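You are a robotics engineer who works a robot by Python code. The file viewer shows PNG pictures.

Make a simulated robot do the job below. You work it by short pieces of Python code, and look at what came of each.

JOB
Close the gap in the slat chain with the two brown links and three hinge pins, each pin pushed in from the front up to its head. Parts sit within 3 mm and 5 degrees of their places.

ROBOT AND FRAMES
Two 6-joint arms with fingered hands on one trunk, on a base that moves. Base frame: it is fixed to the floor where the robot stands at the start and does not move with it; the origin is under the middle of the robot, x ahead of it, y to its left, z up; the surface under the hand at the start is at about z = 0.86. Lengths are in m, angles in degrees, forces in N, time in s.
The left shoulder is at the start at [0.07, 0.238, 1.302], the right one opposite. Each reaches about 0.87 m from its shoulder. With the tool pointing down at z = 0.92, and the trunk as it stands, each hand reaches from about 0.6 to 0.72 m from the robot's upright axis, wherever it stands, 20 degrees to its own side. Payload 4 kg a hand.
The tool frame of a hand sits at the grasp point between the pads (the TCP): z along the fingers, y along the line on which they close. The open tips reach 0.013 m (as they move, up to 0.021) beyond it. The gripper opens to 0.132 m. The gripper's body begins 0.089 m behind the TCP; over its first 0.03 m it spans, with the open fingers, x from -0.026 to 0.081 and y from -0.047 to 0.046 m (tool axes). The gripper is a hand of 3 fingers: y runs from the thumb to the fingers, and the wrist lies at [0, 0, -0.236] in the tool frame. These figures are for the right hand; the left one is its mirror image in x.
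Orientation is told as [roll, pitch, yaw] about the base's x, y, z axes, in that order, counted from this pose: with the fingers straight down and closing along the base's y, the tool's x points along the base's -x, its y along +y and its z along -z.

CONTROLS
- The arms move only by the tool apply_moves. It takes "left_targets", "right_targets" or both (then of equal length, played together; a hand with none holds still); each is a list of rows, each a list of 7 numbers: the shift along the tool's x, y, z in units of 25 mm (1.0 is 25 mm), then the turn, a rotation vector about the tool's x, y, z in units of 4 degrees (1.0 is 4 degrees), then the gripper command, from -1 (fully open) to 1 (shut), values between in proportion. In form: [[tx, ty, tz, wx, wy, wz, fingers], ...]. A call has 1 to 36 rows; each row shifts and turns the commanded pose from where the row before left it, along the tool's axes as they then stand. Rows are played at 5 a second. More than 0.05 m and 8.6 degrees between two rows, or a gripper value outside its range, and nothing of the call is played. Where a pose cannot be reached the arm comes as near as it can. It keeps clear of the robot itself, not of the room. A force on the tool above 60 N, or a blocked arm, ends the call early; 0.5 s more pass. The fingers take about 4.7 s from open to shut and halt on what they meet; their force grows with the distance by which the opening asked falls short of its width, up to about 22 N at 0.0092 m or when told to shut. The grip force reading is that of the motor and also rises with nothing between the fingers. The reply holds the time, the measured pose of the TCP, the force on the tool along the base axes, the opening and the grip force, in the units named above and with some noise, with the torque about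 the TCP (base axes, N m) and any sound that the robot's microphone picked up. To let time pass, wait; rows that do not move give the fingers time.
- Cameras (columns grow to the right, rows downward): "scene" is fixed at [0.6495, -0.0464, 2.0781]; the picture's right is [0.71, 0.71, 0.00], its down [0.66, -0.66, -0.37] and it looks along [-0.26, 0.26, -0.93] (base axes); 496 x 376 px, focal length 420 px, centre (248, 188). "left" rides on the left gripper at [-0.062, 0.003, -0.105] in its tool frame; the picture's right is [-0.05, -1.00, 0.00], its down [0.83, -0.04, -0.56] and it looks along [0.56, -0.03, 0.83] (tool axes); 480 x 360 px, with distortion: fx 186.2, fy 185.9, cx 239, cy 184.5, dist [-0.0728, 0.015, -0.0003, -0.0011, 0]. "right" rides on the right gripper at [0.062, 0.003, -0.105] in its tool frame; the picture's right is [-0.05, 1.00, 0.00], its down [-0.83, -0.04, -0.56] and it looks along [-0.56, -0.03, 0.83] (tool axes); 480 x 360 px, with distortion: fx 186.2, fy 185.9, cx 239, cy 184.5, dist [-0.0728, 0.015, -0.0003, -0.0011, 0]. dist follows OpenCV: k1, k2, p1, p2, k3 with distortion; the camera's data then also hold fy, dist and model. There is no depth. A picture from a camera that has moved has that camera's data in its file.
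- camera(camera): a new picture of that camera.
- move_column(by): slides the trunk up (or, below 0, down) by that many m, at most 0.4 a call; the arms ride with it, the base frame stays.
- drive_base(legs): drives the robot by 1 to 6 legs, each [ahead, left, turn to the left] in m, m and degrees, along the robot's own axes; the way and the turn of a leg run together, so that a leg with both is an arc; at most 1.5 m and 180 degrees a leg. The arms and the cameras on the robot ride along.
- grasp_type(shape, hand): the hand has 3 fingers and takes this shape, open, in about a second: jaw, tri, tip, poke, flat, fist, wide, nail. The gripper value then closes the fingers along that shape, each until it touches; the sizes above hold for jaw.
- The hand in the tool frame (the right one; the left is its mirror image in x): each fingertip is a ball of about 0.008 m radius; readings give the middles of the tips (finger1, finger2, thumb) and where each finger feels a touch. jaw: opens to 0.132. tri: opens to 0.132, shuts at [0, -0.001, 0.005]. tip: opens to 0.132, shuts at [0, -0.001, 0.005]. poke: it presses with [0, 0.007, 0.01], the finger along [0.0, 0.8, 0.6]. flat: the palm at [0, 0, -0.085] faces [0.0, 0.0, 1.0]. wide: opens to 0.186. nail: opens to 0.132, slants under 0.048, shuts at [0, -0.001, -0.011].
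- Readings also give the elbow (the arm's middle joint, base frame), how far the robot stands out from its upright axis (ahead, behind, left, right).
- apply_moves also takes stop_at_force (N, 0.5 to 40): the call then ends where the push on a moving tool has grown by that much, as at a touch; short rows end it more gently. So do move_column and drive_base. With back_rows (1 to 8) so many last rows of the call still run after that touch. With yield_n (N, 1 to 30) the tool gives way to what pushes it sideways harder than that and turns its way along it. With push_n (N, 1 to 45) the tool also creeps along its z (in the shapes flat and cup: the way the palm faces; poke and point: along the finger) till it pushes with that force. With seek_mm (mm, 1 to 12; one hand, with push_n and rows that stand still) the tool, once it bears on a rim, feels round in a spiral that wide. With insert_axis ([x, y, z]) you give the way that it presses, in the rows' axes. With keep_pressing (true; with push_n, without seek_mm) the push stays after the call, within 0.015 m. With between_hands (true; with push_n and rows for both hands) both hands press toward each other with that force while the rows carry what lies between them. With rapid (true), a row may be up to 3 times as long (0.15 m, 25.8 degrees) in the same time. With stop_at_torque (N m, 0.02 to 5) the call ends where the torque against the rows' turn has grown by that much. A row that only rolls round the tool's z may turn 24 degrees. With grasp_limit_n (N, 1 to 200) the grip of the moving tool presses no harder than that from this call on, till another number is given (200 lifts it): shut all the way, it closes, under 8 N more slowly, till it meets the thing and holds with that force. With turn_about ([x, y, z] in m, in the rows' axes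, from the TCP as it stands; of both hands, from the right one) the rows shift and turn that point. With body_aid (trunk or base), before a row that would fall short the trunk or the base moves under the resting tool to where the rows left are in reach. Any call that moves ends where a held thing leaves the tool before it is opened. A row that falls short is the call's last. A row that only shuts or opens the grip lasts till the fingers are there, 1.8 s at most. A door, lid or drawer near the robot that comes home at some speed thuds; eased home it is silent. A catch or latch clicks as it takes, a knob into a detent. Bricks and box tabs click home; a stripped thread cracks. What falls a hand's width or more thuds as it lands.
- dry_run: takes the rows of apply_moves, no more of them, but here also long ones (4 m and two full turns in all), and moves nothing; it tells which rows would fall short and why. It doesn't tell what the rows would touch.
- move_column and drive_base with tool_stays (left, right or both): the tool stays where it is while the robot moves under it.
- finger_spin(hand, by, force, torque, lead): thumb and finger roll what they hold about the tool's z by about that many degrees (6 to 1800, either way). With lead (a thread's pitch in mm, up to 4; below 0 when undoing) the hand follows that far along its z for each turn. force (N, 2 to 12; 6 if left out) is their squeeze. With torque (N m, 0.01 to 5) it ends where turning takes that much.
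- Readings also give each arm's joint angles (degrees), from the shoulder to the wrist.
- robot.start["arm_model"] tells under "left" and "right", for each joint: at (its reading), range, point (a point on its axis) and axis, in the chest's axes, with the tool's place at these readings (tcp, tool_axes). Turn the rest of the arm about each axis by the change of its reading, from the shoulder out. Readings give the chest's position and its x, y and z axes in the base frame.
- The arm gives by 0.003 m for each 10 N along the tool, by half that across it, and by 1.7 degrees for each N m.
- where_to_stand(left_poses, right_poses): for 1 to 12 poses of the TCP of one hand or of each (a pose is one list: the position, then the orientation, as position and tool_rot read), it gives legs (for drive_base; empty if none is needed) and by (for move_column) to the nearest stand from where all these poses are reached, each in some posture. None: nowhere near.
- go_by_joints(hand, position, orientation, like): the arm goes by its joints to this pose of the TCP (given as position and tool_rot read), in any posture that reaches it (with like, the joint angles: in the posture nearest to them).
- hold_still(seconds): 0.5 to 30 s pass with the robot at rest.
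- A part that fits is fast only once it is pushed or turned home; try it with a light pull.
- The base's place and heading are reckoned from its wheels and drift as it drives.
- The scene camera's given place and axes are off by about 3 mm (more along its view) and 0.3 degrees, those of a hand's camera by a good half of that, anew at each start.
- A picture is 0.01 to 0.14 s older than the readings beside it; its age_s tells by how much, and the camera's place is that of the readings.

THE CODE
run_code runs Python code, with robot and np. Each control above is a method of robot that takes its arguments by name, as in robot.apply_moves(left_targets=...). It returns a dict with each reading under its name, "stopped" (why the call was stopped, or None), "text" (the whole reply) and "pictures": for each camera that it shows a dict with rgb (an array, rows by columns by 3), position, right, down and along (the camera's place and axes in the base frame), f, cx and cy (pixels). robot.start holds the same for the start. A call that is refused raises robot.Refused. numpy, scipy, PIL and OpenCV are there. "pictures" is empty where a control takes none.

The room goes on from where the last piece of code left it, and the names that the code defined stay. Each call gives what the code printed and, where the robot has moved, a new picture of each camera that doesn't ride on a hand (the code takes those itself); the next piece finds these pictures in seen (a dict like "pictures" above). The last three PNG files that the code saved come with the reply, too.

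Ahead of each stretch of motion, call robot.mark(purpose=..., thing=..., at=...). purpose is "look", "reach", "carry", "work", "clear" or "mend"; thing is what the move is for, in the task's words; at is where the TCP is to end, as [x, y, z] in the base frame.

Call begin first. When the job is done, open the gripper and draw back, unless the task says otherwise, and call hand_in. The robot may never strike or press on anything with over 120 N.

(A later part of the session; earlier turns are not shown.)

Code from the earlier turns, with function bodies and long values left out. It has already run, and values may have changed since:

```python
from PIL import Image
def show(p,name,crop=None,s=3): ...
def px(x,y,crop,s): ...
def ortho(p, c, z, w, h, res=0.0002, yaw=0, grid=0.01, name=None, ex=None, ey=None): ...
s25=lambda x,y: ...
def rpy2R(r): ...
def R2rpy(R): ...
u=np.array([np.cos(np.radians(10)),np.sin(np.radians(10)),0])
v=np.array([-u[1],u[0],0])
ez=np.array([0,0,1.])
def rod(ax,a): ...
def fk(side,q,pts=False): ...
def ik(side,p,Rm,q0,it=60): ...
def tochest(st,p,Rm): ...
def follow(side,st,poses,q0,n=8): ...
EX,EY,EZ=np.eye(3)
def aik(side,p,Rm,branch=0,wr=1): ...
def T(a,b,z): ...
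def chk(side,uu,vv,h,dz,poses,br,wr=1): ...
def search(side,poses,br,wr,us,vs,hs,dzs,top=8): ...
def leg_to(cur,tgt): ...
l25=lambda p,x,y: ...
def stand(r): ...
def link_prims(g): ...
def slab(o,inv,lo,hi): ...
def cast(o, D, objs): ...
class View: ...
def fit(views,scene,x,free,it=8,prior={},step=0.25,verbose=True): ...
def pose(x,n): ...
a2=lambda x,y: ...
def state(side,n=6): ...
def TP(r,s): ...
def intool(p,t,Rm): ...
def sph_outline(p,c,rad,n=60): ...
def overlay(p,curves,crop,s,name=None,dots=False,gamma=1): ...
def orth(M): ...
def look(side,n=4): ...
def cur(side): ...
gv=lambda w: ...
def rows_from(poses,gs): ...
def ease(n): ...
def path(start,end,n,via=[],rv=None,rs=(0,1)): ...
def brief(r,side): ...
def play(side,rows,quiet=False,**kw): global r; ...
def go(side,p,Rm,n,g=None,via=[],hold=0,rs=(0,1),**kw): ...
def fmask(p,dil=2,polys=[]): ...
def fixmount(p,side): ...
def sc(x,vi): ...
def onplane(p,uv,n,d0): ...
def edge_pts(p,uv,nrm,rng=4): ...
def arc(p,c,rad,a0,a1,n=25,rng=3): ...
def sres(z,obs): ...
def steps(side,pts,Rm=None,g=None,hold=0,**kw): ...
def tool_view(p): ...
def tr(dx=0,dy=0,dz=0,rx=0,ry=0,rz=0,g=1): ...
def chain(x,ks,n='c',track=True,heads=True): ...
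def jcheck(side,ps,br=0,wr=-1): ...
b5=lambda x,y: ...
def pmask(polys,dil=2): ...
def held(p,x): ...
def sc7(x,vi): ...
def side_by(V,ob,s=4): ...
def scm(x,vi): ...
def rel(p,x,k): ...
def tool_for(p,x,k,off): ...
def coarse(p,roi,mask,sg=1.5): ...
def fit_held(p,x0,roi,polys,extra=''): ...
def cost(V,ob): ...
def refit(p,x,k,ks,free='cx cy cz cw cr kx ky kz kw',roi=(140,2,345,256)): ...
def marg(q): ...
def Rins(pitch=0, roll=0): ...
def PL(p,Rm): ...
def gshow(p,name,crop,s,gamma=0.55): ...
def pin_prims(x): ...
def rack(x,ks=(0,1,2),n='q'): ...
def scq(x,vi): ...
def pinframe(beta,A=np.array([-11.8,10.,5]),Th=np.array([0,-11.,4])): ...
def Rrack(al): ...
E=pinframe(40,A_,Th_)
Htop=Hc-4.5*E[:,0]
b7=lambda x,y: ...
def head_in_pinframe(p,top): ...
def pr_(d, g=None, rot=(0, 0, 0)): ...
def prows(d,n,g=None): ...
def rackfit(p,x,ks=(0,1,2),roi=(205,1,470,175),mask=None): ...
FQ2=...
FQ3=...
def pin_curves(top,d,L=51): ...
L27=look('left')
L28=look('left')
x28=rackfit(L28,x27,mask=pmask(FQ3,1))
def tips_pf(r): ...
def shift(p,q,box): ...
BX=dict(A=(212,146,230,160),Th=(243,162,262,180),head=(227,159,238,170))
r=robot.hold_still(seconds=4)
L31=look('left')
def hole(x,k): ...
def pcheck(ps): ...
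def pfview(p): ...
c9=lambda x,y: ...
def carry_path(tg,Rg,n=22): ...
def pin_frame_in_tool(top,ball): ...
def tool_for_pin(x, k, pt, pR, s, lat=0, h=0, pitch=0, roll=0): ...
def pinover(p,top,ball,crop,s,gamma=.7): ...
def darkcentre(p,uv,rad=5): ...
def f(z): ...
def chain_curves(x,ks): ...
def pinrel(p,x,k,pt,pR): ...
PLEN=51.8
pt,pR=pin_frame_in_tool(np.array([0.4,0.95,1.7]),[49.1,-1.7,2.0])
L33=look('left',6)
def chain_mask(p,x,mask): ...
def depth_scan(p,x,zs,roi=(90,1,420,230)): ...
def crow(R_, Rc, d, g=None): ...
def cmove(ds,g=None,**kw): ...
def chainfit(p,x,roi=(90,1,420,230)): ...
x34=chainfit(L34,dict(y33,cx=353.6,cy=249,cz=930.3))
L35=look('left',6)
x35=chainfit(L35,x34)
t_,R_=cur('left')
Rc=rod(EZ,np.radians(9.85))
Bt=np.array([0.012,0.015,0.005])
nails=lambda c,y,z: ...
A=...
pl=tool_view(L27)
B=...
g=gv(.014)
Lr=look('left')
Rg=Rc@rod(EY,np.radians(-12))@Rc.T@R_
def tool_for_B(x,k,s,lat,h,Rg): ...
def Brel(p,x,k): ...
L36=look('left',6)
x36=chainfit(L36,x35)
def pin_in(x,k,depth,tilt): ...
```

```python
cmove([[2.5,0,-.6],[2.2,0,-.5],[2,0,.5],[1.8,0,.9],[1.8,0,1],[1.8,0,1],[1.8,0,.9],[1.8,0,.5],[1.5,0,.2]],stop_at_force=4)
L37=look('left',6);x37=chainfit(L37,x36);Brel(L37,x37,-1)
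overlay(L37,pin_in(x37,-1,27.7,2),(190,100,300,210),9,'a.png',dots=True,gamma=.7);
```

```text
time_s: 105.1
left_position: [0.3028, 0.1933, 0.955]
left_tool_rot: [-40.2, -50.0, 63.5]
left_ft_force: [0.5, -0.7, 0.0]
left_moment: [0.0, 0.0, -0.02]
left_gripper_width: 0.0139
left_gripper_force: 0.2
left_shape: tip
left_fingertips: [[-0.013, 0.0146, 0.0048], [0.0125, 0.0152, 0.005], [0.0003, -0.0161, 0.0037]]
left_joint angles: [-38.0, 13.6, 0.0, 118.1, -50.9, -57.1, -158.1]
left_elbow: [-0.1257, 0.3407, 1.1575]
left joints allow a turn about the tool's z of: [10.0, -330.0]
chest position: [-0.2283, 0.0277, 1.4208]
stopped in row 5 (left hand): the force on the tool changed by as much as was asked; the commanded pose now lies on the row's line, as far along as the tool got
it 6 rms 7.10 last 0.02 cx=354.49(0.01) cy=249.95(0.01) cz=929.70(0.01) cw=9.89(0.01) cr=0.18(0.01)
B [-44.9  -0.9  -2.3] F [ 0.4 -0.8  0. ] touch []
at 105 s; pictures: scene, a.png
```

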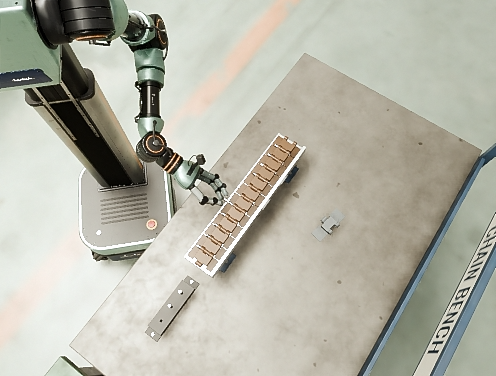

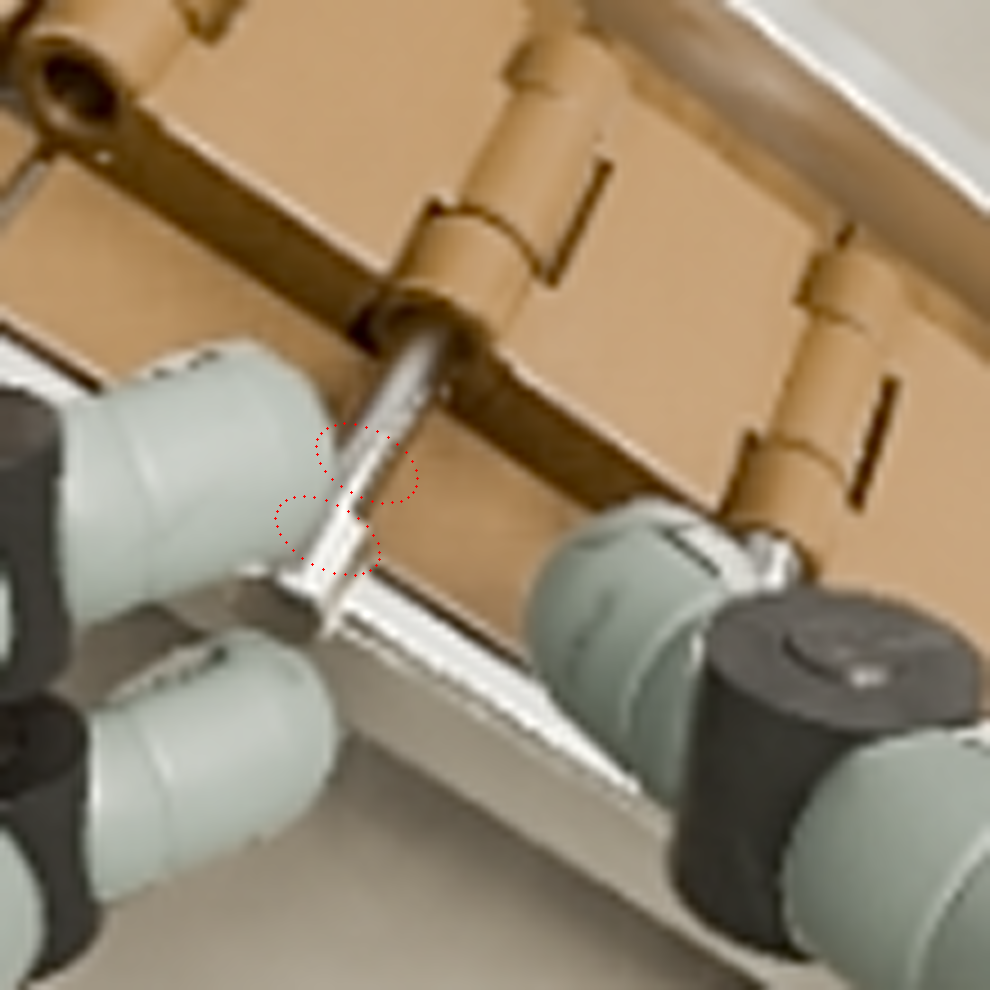

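```python
def cview(p,x,k):
    hp,Rc=hole(x,k);return intool(p,hp,Rc)
q=cview(L37,x37,-1)
for h in (-2,-3,-4): print(h,onplane(q,px(275,610,(190,100),9),EZ,h/1000)*1000)
overlay(L37,pin_in(x37,-1,18,4.5)+chain_curves(x37,(-2,-1)),(200,125,260,190),16,'a.png',dots=True,gamma=.7);
```

```text
-2 [-32.7851   0.8658  -2.    ]
-3 [-32.1161   0.7337  -3.    ]
-4 [-31.4472   0.6015  -4.    ]
at 105 s; pictures: a.png
```

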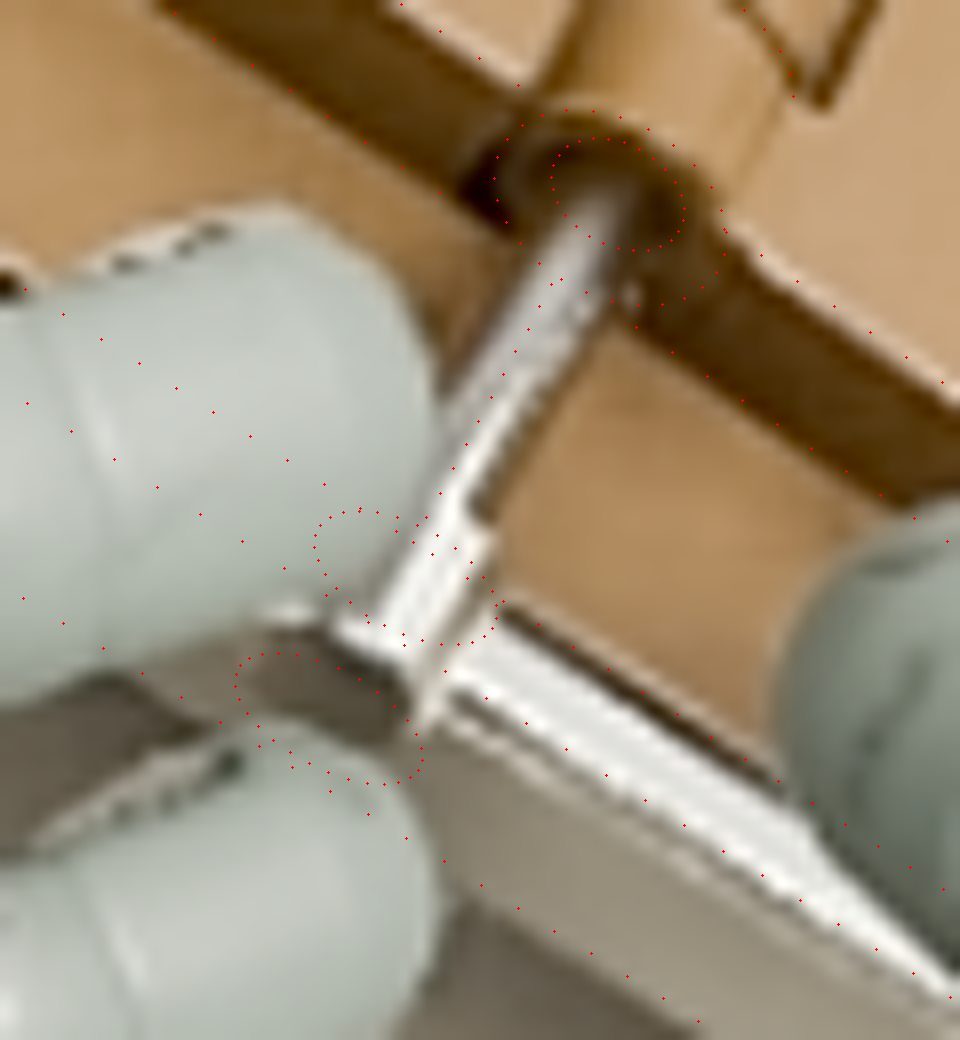

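```python
cmove([[1.5,0,1.2],[1.3,0,1],[1.3,0,.8],[1.3,0,.7],[1.3,0,.6],[1.3,0,.4]],stop_at_force=12)
L38=look('left',6);x38=chainfit(L38,x37);Brel(L38,x38,-1)
overlay(L38,pin_in(x38,-1,25,2),(190,100,300,210),9,'a.png',dots=True,gamma=.7);
```

```text
time_s: 106.7
left_position: [0.3119, 0.1948, 0.9609]
left_tool_rot: [-40.2, -50.1, 63.7]
left_ft_force: [0.2, -0.4, -0.6]
left_moment: [-0.02, 0.0, -0.03]
left_gripper_width: 0.0139
left_gripper_force: 0.2
left_shape: tip
left_fingertips: [[-0.013, 0.0146, 0.0048], [0.0125, 0.0152, 0.005], [0.0003, -0.0161, 0.0037]]
left_joint angles: [-37.3, 15.4, 0.0, 118.5, -49.0, -58.3, -158.6]
left_elbow: [-0.1151, 0.3454, 1.1582]
left joints allow a turn about the tool's z of: [10.0, -330.0]
chest position: [-0.228, 0.0278, 1.4208]
it 4 rms 5.81 last 0.01 cx=353.89(0.01) cy=248.96(0.01) cz=929.17(0.01) cw=10.04(0.01) cr=0.25(0.01)
B [-36.8  -1.5   3.2] F [ 0.1 -0.4 -0.6] touch []
at 107 s; pictures: scene, a.png
```

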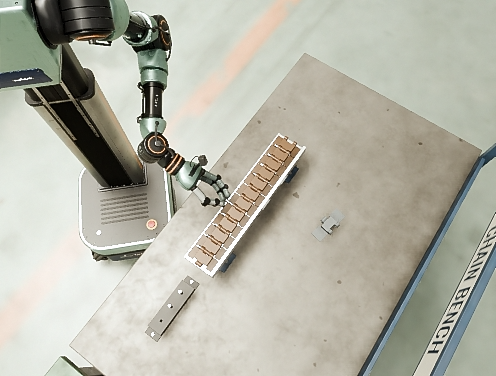

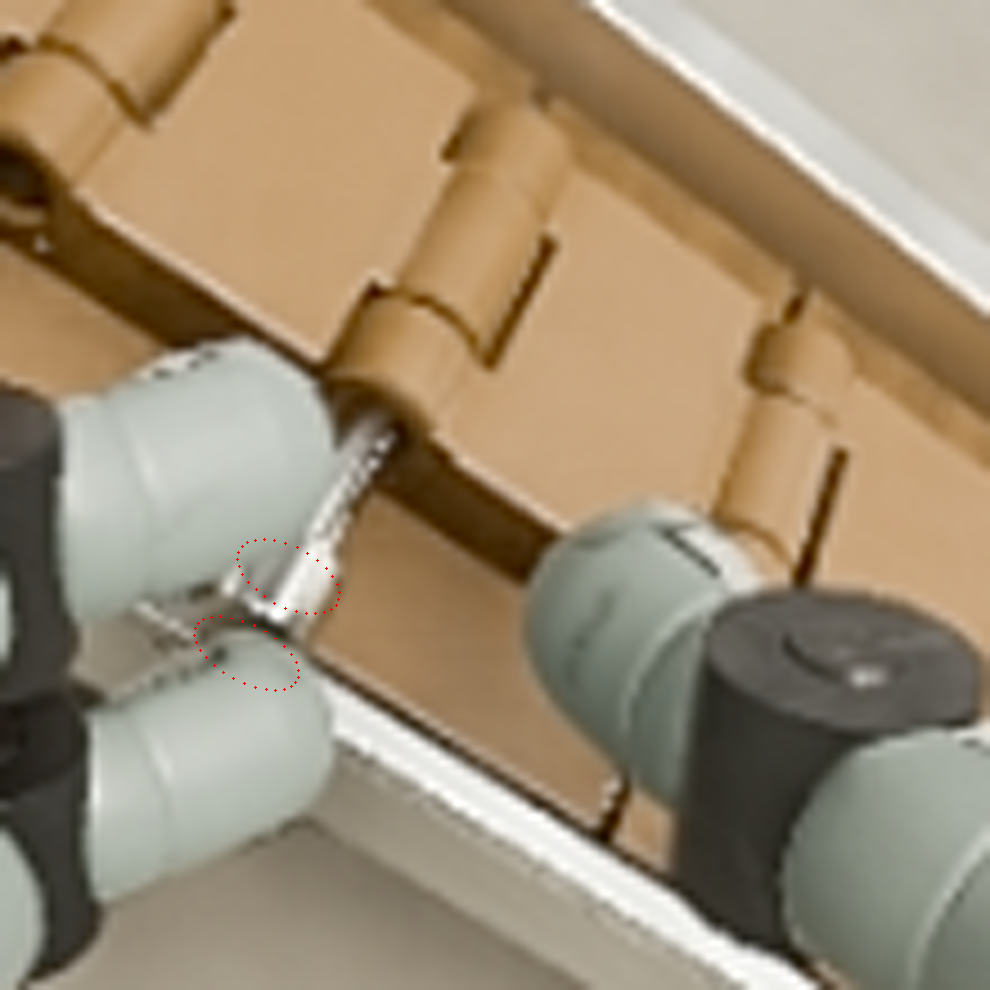

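```python
cmove([[2,0,0],[3,0,0],[3,0,0],[3,0,0],[2.5,0,0],[2,0,0],[1.5,0,0],[1,0,0],[.8,0,0],[.7,0,0],[0,0,0],[0,0,0]],stop_at_force=10)
L39=look('left',6);x39=chainfit(L39,x38);Brel(L39,x39,-1)
overlay(L39,pin_in(x39,-1,43.1,0),(170,110,300,230),8,'a.png',dots=True,gamma=.7);
```

```text
time_s: 109.2
left_position: [0.3274, 0.1977, 0.9594]
left_tool_rot: [-40.2, -50.0, 63.5]
left_ft_force: [-2.6, -0.9, 1.4]
left_mean force: [-2.52, 0.01, 0.51]
left_moment: [0.0, 0.02, 0.02]
left_gripper_width: 0.0139
left_gripper_force: 0.1
left_shape: tip
left_fingertips: [[-0.013, 0.0146, 0.0048], [0.0125, 0.0152, 0.005], [0.0003, -0.0161, 0.0037]]
left_touch: [-, [0.007, 0.0136, 0.0145], -]
left_joint angles: [-35.2, 18.5, 0.0, 117.0, -46.0, -59.4, -158.3]
left_elbow: [-0.0927, 0.3524, 1.156]
left joints allow a turn about the tool's z of: [10.0, -330.0]
chest position: [-0.2298, 0.027, 1.4207]
it 4 rms 3.99 last 0.01 cx=354.34(0.02) cy=249.08(0.01) cz=930.02(0.02) cw=10.14(0.02) cr=0.31(0.01)
B [-19.2  -1.1   3.1] F [-2.5  0.5  0.5] touch [None, array([-8.6,  1.1,  2.8]), None]
at 109 s; pictures: scene, a.png
```

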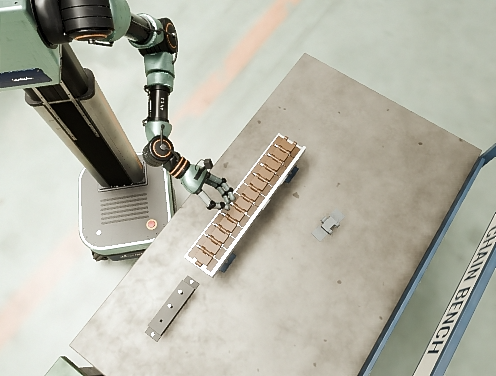

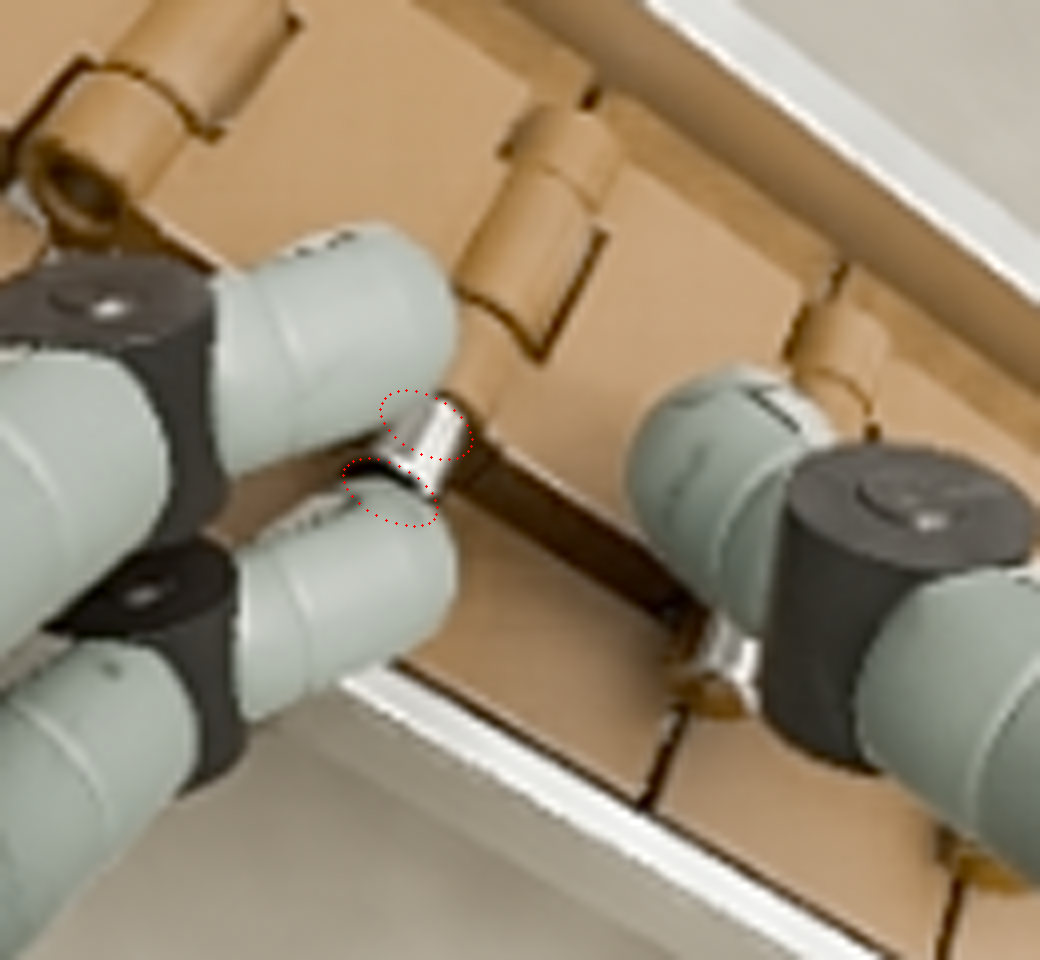

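```python
cmove([[1.1,0,0],[1.1,0,0],[0,0,0],[0,0,0]],quiet=True)
Lp=look('left');xp=chainfit(Lp,x39);Brel(Lp,xp,-1);print([l for l in r['text'].split('\n') if 'sound' in l or 'stop' in l or 'heard' in l])
robot.mark(purpose='clear',thing='first hinge pin',at=[float(a) for a in Lp['t']-0.035*u])
cmove([[-4,0,0],[-9,0,0.5],[-12,0,1],[-10,0,1]],quiet=True)
L40=look('left',6);MI=pmask(FQ2,2);x40=chainfit(L40,x37);Brel(L40,x40,-1)
overlay(L40,pin_in(x40,-1,43.1,0)+pin_in(x40,-2,43.1,0)+pin_in(x40,2,43.1,0),(85,25,310,185),6,'a.png',dots=True,gamma=.7);
pc,Rc_=pose(x40,'c')
ortho(L40,pc,x40['cz']/1000+0.014,0.2,0.1,res=0.00013,yaw=x40['cw'],grid=0.01,name='b.png');
```

```text
it 7 rms 4.04 last 0.03 cx=355.54(0.02) cy=249.15(0.01) cz=930.06(0.02) cw=9.96(0.01) cr=0.31(0.01)
B [-18.5  -0.6   2.5] F [-7.7 -1.1  0.3] touch [None, array([-9.2,  1.6,  3.5]), None]
[]
it 3 rms 7.15 last 0.02 cx=354.83(0.01) cy=248.84(0.01) cz=929.67(0.01) cw=9.85(0.01) cr=0.03(0.01)
B [-50.4  -0.2   6.9] F [ 0.4 -0.2  0.1] touch []
at 111 s; pictures: scene, a.png, b.png
```

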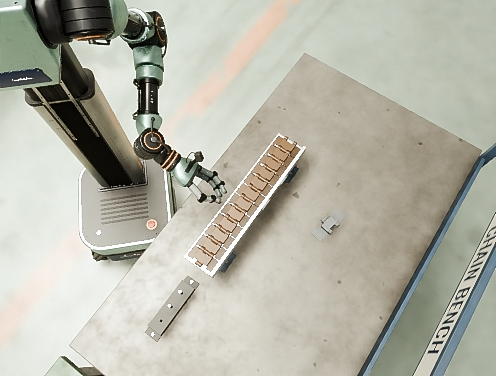

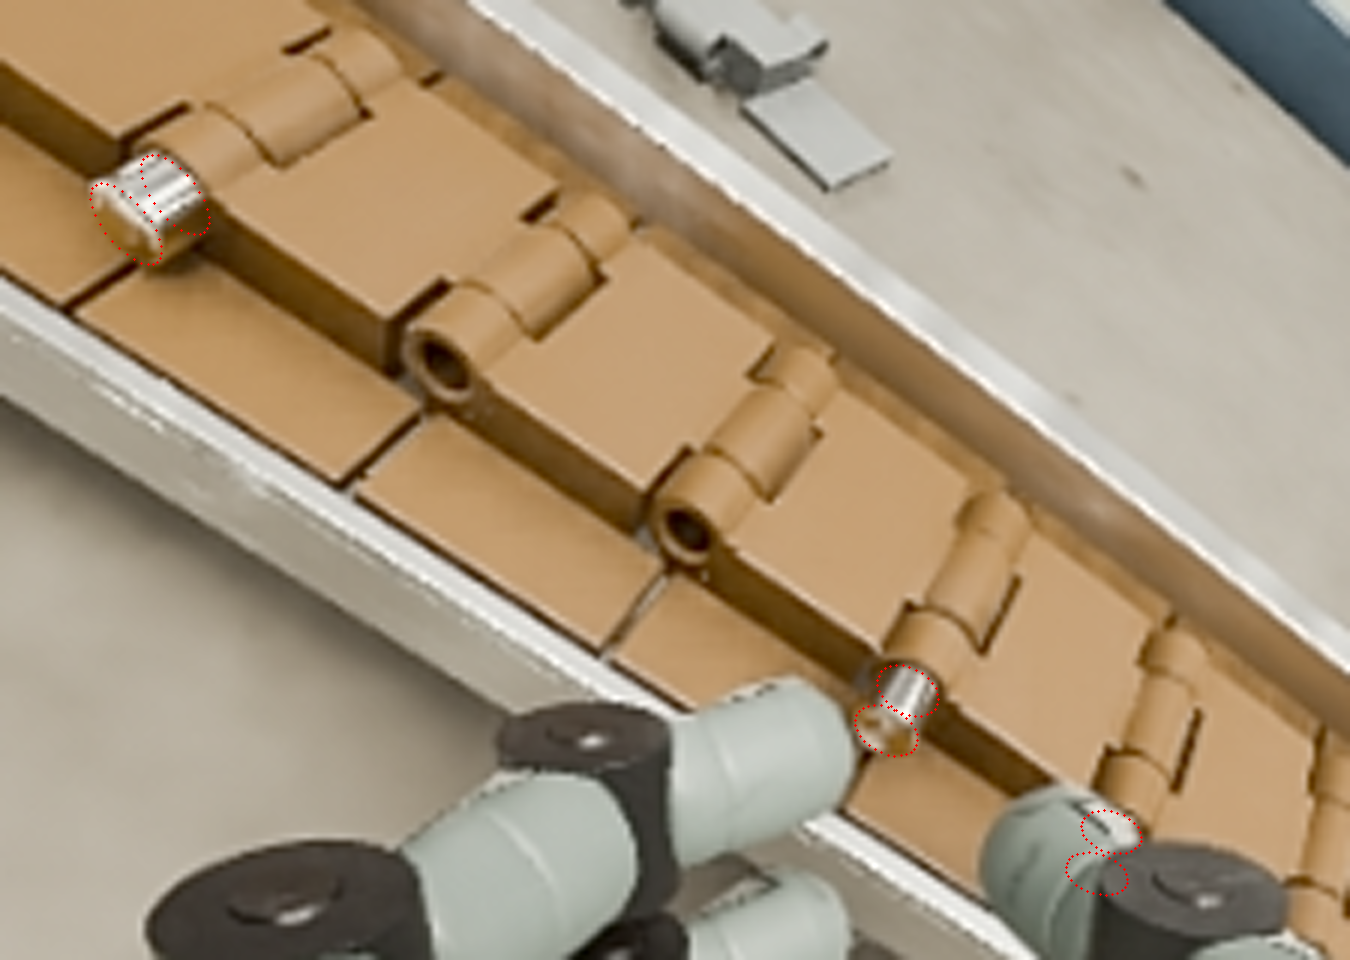

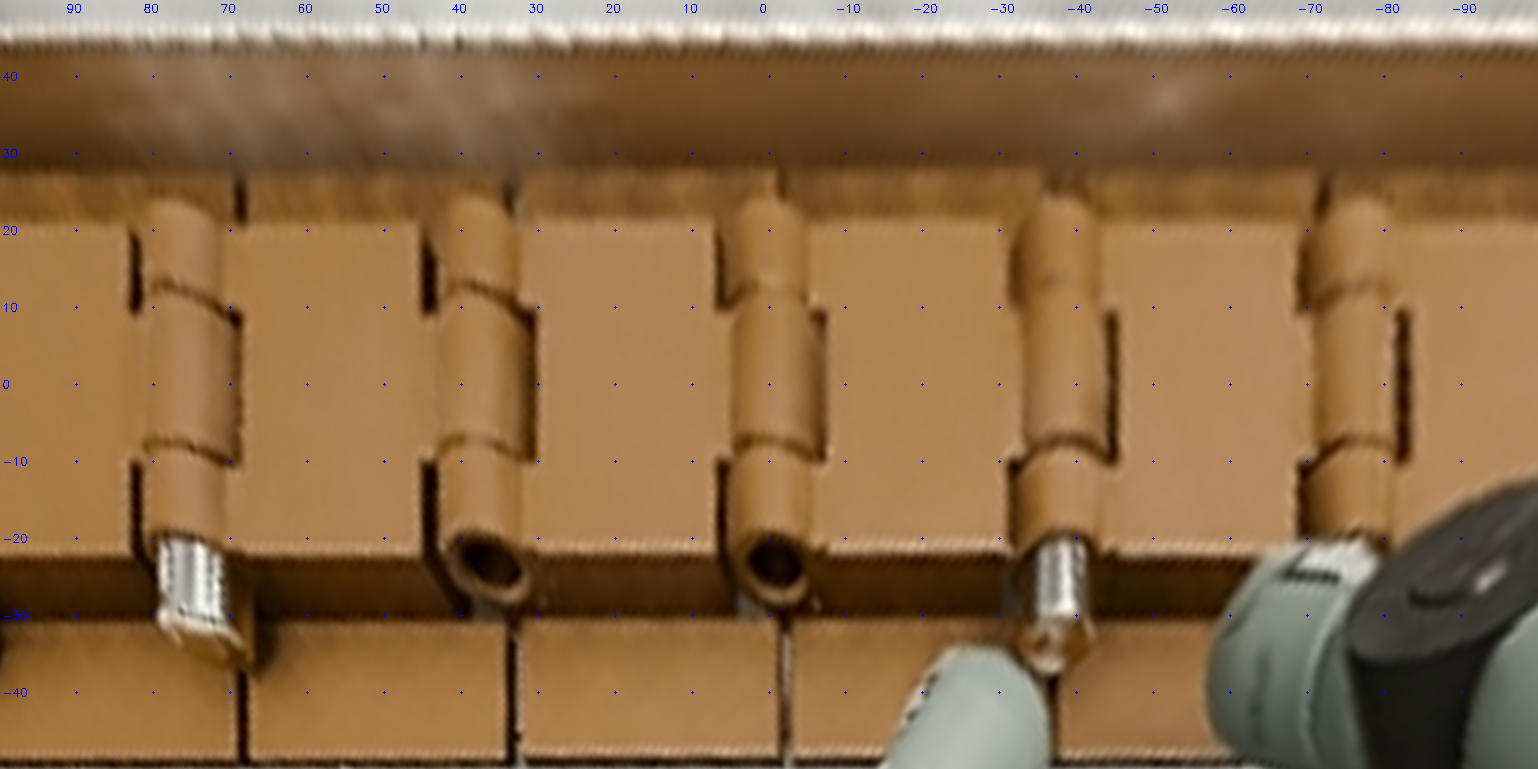

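```python
xr=dict(x28,qx=422.4,qy=-149.5,qz=916.2,qw=9.5)
GOAL=np.array([0.8,0.6,2.5])   # head top in the pin frame at the pinch
def to_rack(i,n=22):
    Rg=Rrack(120);top=rack(xr)[i][0];tg=top+[0,0,0.018]-Rg@(Htop+E@GOAL)/1000;st=cur('left')
    ps=path(st,(tg,Rg),n,[st[0]-0.07*v-0.035*u+[0,0,0.02],tg-0.02*u+[0,0,0.06]])
    return ps,tg-[0,0,0.018]
ps,tg=to_rack(1);pcheck(ps[::2])
rows=rows_from(ps,[gv(.014)]*22);d=robot.dry_run(left_targets=rows);print(d['text'],np.linalg.norm(np.array(rows)[:,3:6],axis=1).max()*4)
if 'every row' in d['text']:
    robot.mark(purpose='reach',thing='second hinge pin',at=[float(a) for a in tg])
    play('left',rows)
    L41=look('left');x41=rackfit(L41,xr,ks=(1,2),roi=(175,1,470,175),mask=pmask(FQ2,1));show(L41,'b.png',s=2.5)
```

```text
tcp [0.326 0.138 0.964] tip [0.379 0.144 0.973] cam [0.258 0.164 1.062] [ -39.   13.    0.  120.  -50.  -58. -159.]
tcp [0.324 0.133 0.966] tip [0.377 0.141 0.973] cam [0.257 0.16  1.064] [ -38.   13.    0.  121.  -48.  -60. -159.]
tcp [0.319 0.115 0.97 ] tip [0.372 0.128 0.972] cam [0.257 0.148 1.069] [ -35.   10.    0.  124.  -42.  -65. -160.]
tcp [0.318 0.078 0.975] tip [0.367 0.098 0.968] cam [0.262 0.12  1.075] [ -27.    7.    0.  125.  -33.  -74. -159.]
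tcp [0.323 0.031 0.979] tip [0.367 0.056 0.962] cam [0.273 0.084 1.077] [ -17.    6.    0.  123.  -24.  -83. -153.]
tcp [ 0.333 -0.02   0.981] tip [0.37  0.007 0.953] cam [0.286 0.045 1.073] [  -7.    6.    0.  118.  -14.  -90. -142.]
tcp [ 0.347 -0.069  0.98 ] tip [ 0.376 -0.044  0.942] cam [0.3   0.005 1.065] [   1.    8.    0.  111.   -3.  -91. -129.]
tcp [ 0.362 -0.114  0.975] tip [ 0.381 -0.093  0.929] cam [ 0.313 -0.031  1.05 ] [   7.   10.    0.  103.    8.  -87. -116.]
tcp [ 0.376 -0.149  0.965] tip [ 0.387 -0.135  0.914] cam [ 0.324 -0.061  1.03 ] [  10.   12.    0.   95.   18.  -79. -105.]
tcp [ 0.387 -0.17   0.952] tip [ 0.39  -0.164  0.898] cam [ 0.329 -0.078  1.008] [ 11.  14.   0.  89.  28. -69. -97.]
tcp [ 0.393 -0.175  0.941] tip [ 0.392 -0.175  0.888] cam [ 0.33  -0.083  0.991] [ 11.  16.   0.  85.  35. -62. -93.]
tcp [ 0.394 -0.175  0.937] tip [ 0.392 -0.178  0.884] cam [ 0.33  -0.084  0.985] [ 10.  16.   0.  84.  38. -60. -92.]
every row is in reach
left fingertips at the last pose, as now bent (base frame): [[0.403, -0.115, 0.931], [0.421, -0.124, 0.943], [0.43, -0.096, 0.927]] 8.075850559542339
time_s: 116.0
left_position: [0.4203, -0.104, 0.9346]
left_tool_rot: [24.0, 33.1, 155.9]
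left_ft_force: [0.1, 0.0, -0.4]
left_moment: [-0.05, -0.04, 0.0]
left_gripper_width: 0.0132
left_gripper_force: 0.1
left_shape: tip
left_fingertips: [[-0.013, 0.0146, 0.0048], [0.0121, 0.0151, 0.0053], [0.0003, -0.0161, 0.0037]]
left_joint angles: [9.6, 16.1, 0.0, 84.3, 37.3, -59.5, -92.3]
left_elbow: [0.0843, 0.2035, 1.1227]
left joints allow a turn about the tool's z of: [80.0, -260.0]
chest position: [-0.2277, 0.0262, 1.4212]
it 6 rms 8.85 last 0.02 qx=422.04(0.02) qy=-149.27(0.01) qz=916.36(0.02) qw=9.57(0.01)
head in pin frame [16.3219  1.5919  4.0625]
at 116 s; pictures: scene, a.png, b.png
```

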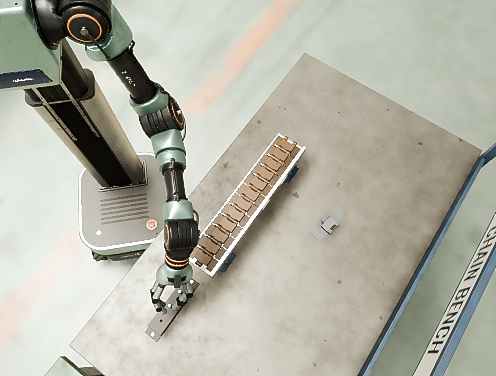

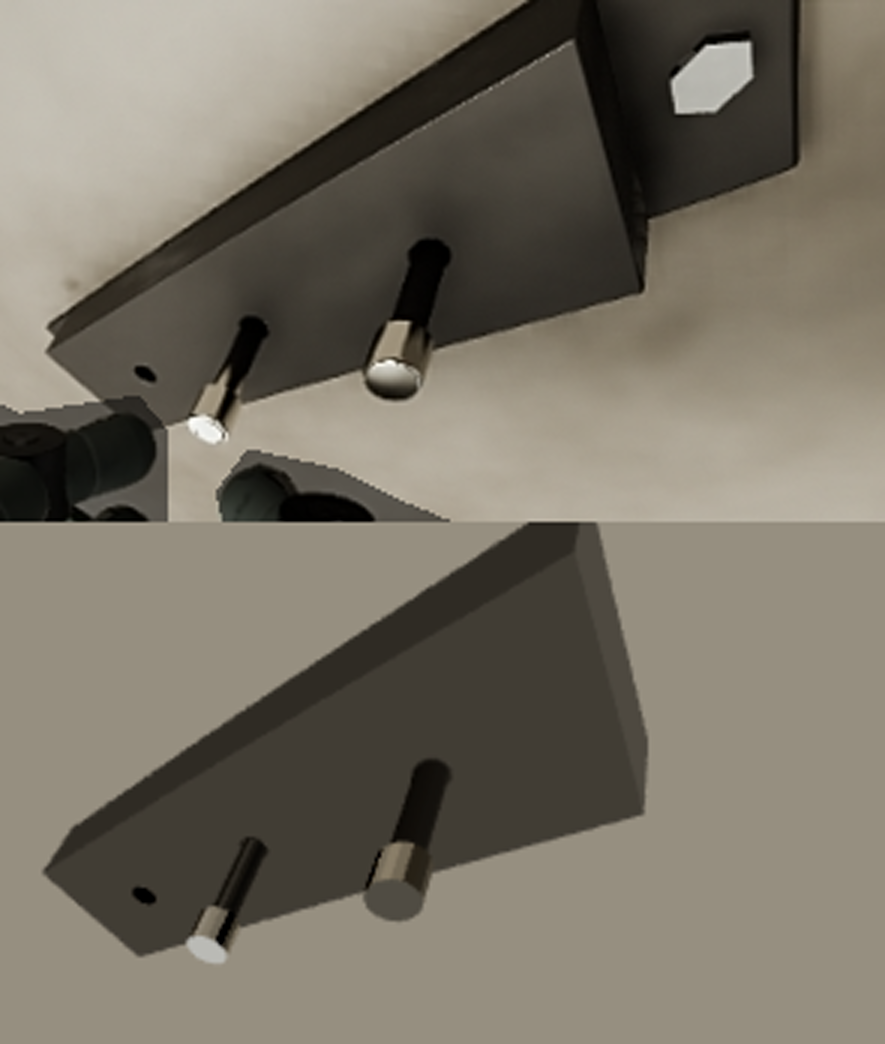

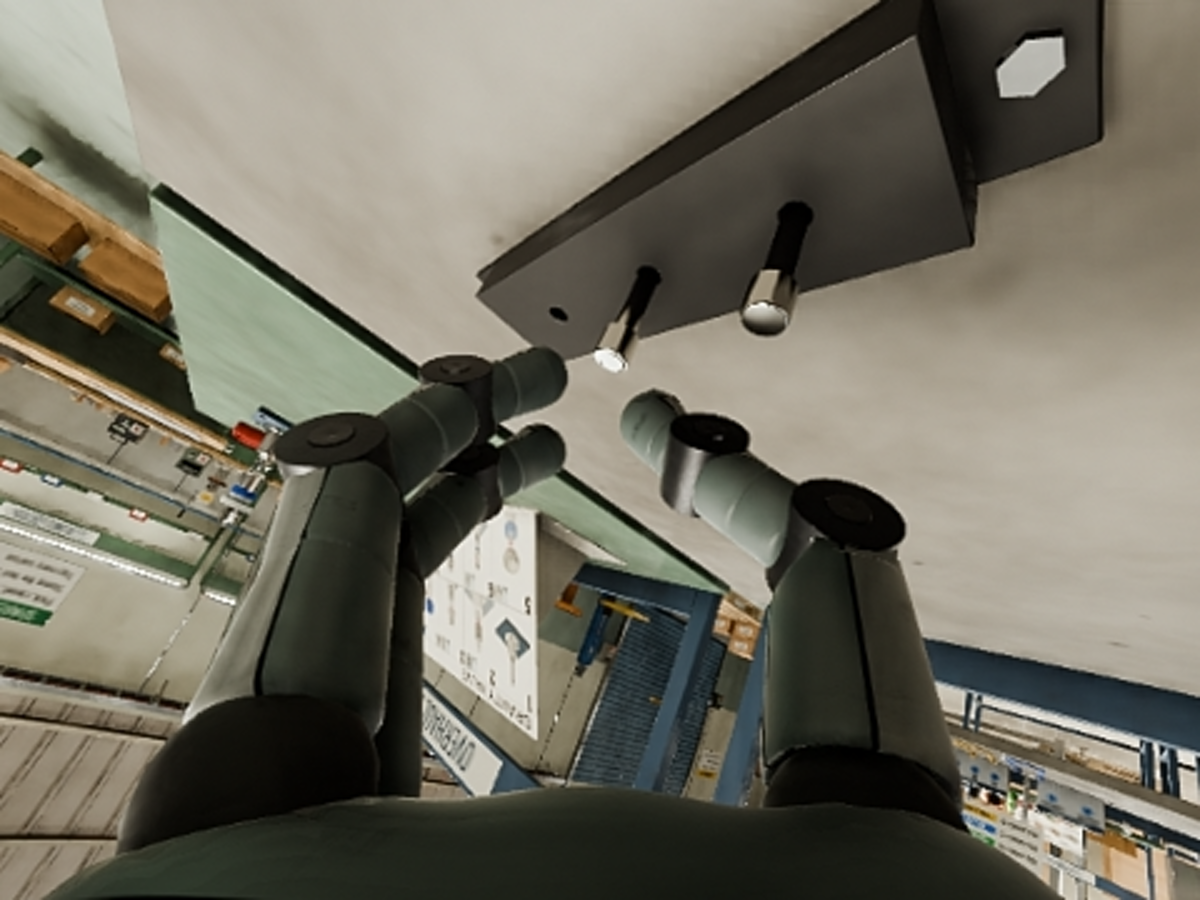

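```python
GOAL=np.array([0.3,0.7,2.4])
dd=head_in_pinframe(L41,rack(x41)[1][0])-GOAL
play('left',prows(dd,5))
L42=look('left');x42=rackfit(L42,x41,ks=(1,2),roi=(175,1,400,175),mask=pmask(FQ2,1))
overlay(L42,pin_curves(rack(x42)[1][0],-ez,31.7),(200,120,280,195),12,'b.png',dots=True,gamma=.6);
```

```text
time_s: 117.3
left_position: [0.4191, -0.1041, 0.9182]
left_tool_rot: [24.0, 33.1, 155.8]
left_ft_force: [-0.4, -0.6, 0.6]
left_moment: [0.0, -0.01, -0.03]
left_gripper_width: 0.0132
left_gripper_force: 0.0
left_shape: tip
left_fingertips: [[-0.013, 0.0146, 0.0048], [0.0121, 0.0151, 0.0053], [0.0003, -0.0161, 0.0037]]
left_joint angles: [9.3, 15.4, 0.0, 82.0, 37.6, -57.4, -94.1]
left_elbow: [0.0799, 0.2018, 1.1239]
left joints allow a turn about the tool's z of: [70.0, -260.0]
chest position: [-0.2277, 0.0261, 1.4212]
it 11 rms 9.07 last 0.03 qx=421.65(0.01) qy=-148.56(0.01) qz=916.96(0.02) qw=9.62(0.01)
head in pin frame [ 1.181  -0.1776  2.9301]
at 117 s; pictures: scene, a.png, b.png
```

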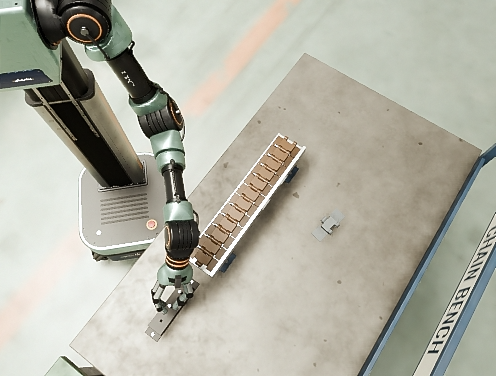

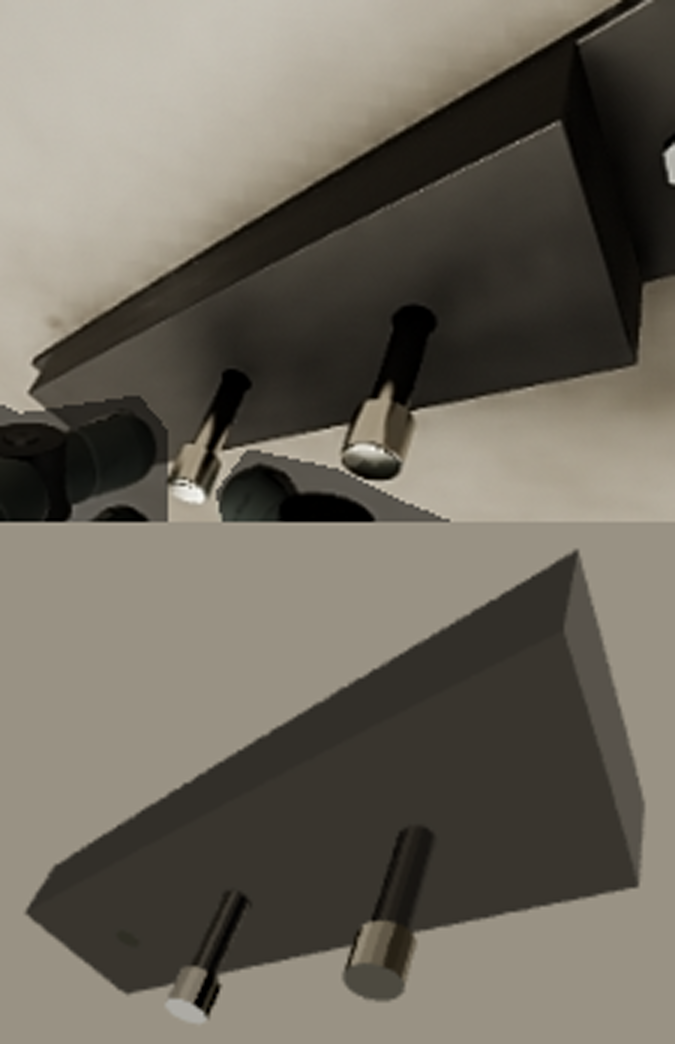

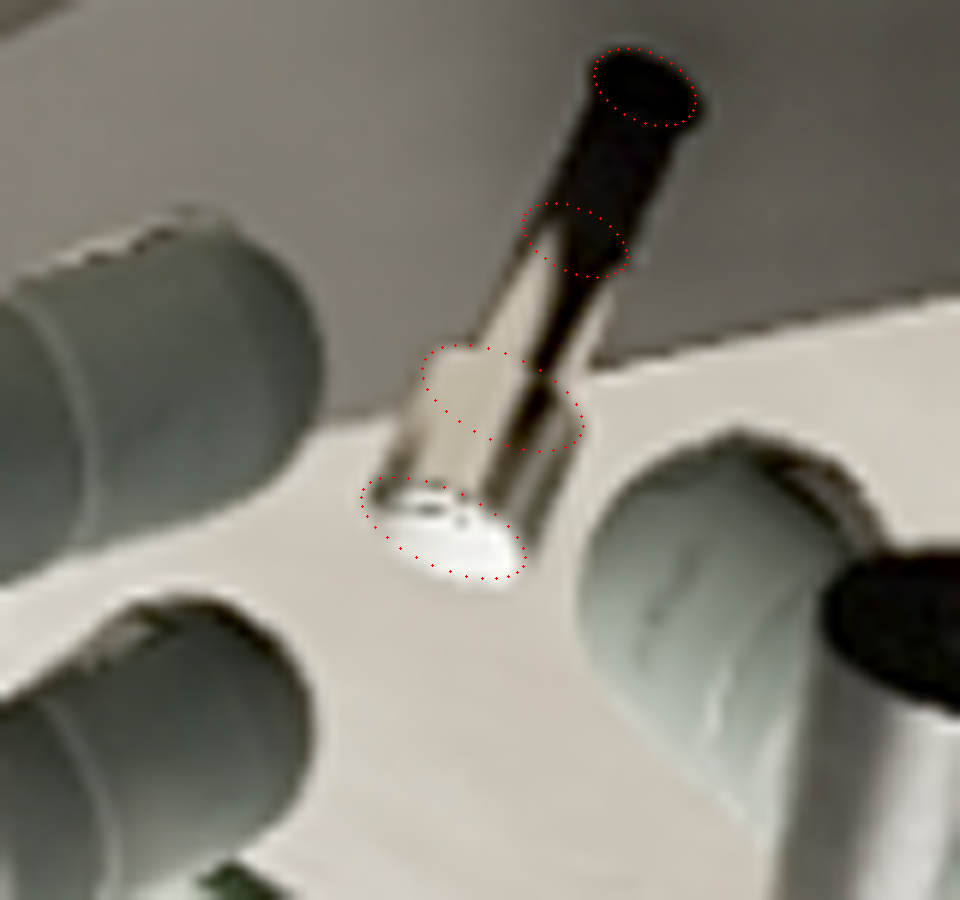

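```python
g=gv(.002)
play('left',[pr_([0.6,-1.2,0.5]),tr(g=g),tr(g=g),tr(g=g),tr(g=g)],grasp_limit_n=7);tips_pf(r)
L43=look('left');x43=rackfit(L43,x42,ks=(1,2),roi=(175,1,400,175),mask=pmask(FQ3,1))
Image.fromarray(np.hstack([overlay(p,[],(205,115,275,195),11,gamma=.6) for p in (L28,L43)])).save('b.png')
```

```text
time_s: 119.0
left_position: [0.4204, -0.1043, 0.9206]
left_tool_rot: [24.0, 33.1, 155.8]
left_ft_force: [-0.7, -0.5, 0.2]
left_mean force: [-0.06, -0.15, 0.24]
left_moment: [0.02, 0.06, -0.01]
left_gripper_width: 0.002
left_gripper_force: 7.1
left_shape: tip
left_fingertips: [[-0.012, 0.0102, 0.0063], [0.0128, 0.0023, 0.0037], [-0.0001, -0.0095, 0.0035]]
left_touch: [[-0.0085, 0.0049, 0.0059], -, [-0.0033, -0.0025, 0.004]]
left_joint angles: [9.4, 15.7, 0.0, 81.8, 37.8, -57.3, -94.2]
left_elbow: [0.0819, 0.2045, 1.1232]
left joints allow a turn about the tool's z of: [70.0, -260.0]
chest position: [-0.2278, 0.0261, 1.4212]
left_fingertips [array([ 1. , 11.9,  1.7]), array([-11.7,  -7.3, -10.7]), array([ -0.8, -11.2,   2.4])]
left_touch [array([0.7, 5.5, 1.5]), None, array([-1.1, -3.5,  1.8])]
it 6 rms 8.94 last 0.02 qx=421.02(0.02) qy=-148.51(0.01) qz=916.69(0.02) qw=9.60(0.01)
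head in pin frame [1.0719 1.3592 2.8527]
at 119 s; pictures: scene, a.png, b.png
```

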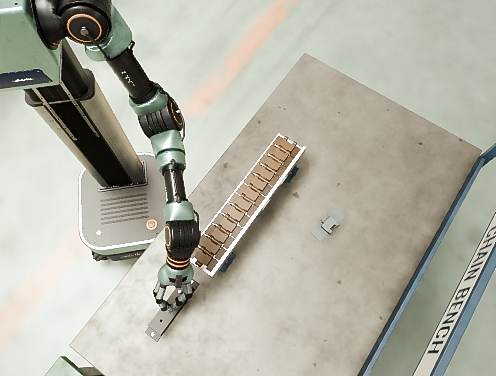

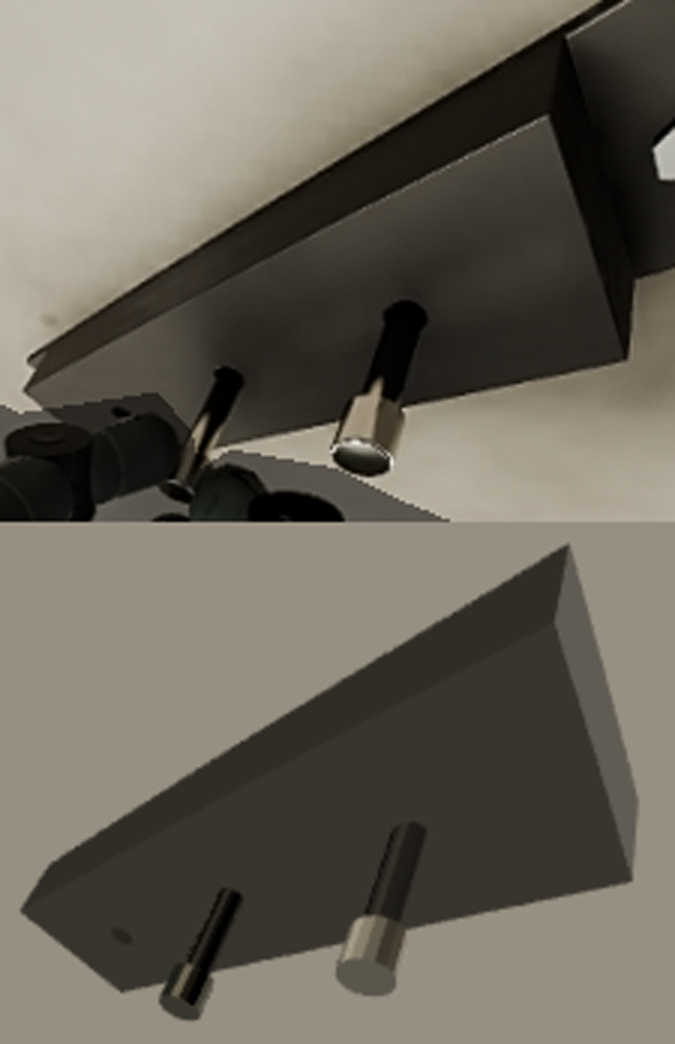

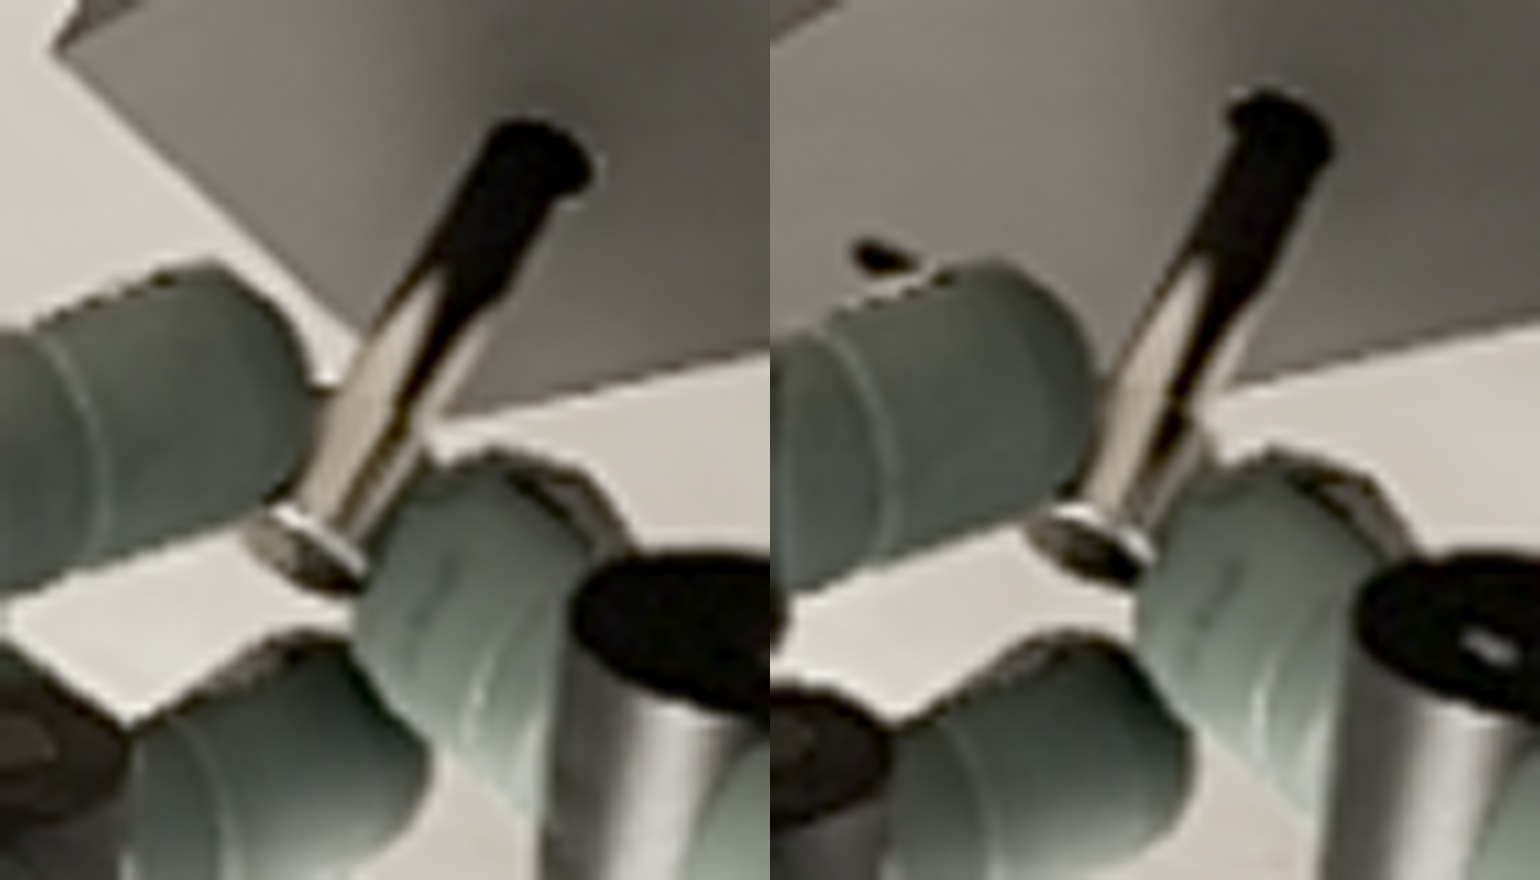

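```python
robot.mark(purpose='carry',thing='second hinge pin',at=[0.29,0.272,0.942])
play('left',prows([-29,0,0],9));tips_pf(r)
L44=look('left');x44=rackfit(L44,x43,ks=(2,),roi=(175,1,400,140),mask=pmask(FQ3+[[(234,150),(254,104),(268,110),(246,155)]],1))
print('hole in pin frame',head_in_pinframe(L44,rack(x44)[1][0]-[0,0,0.0317]))
Image.fromarray(np.vstack([np.hstack([pinover(p,[0.4,0.95,1.7],[49.1,-1.7,2.0],c,22) for p in (L31,L44)]) for c in [(246,96,274,126),(222,150,250,174)]])).save('b.png')
print(shift(L31,L44,(255,105,270,118)),shift(L31,L44,BX['head']))
```

```text
time_s: 121.3
left_position: [0.4177, -0.102, 0.9479]
left_tool_rot: [24.0, 33.2, 155.7]
left_ft_force: [0.0, 0.4, -0.9]
left_moment: [-0.02, 0.02, -0.01]
left_gripper_width: 0.0018
left_gripper_force: 7.2
left_shape: tip
left_fingertips: [[-0.012, 0.0102, 0.0063], [0.0128, 0.0023, 0.0037], [-0.0001, -0.0095, 0.0035]]
left_touch: [[-0.0081, 0.0062, 0.0061], -, [-0.003, -0.003, 0.0044]]
left_joint angles: [8.9, 16.9, 0.0, 87.4, 37.2, -61.4, -90.5]
left_elbow: [0.0829, 0.2109, 1.1247]
left joints allow a turn about the tool's z of: [80.0, -260.0]
chest position: [-0.2277, 0.0262, 1.4212]
left_fingertips [array([ 1. , 11.9,  1.7]), array([-11.7,  -7.3, -10.7]), array([ -0.8, -11.2,   2.4])]
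left_touch [array([0.1, 6.5, 0.6]), None, array([-0.8, -4.1,  1.5])]
it 11 rms 8.43 last 0.01 qx=421.48(0.02) qy=-149.09(0.01) qz=916.83(0.02) qw=9.55(0.01)
head in pin frame [ 29.9168 -15.2463  42.9845]
hole in pin frame [61.5206  0.5479  0.7751]
[-0.34  0.42] [ 0.49 -0.36]
at 121 s; pictures: scene, a.png, b.png
```

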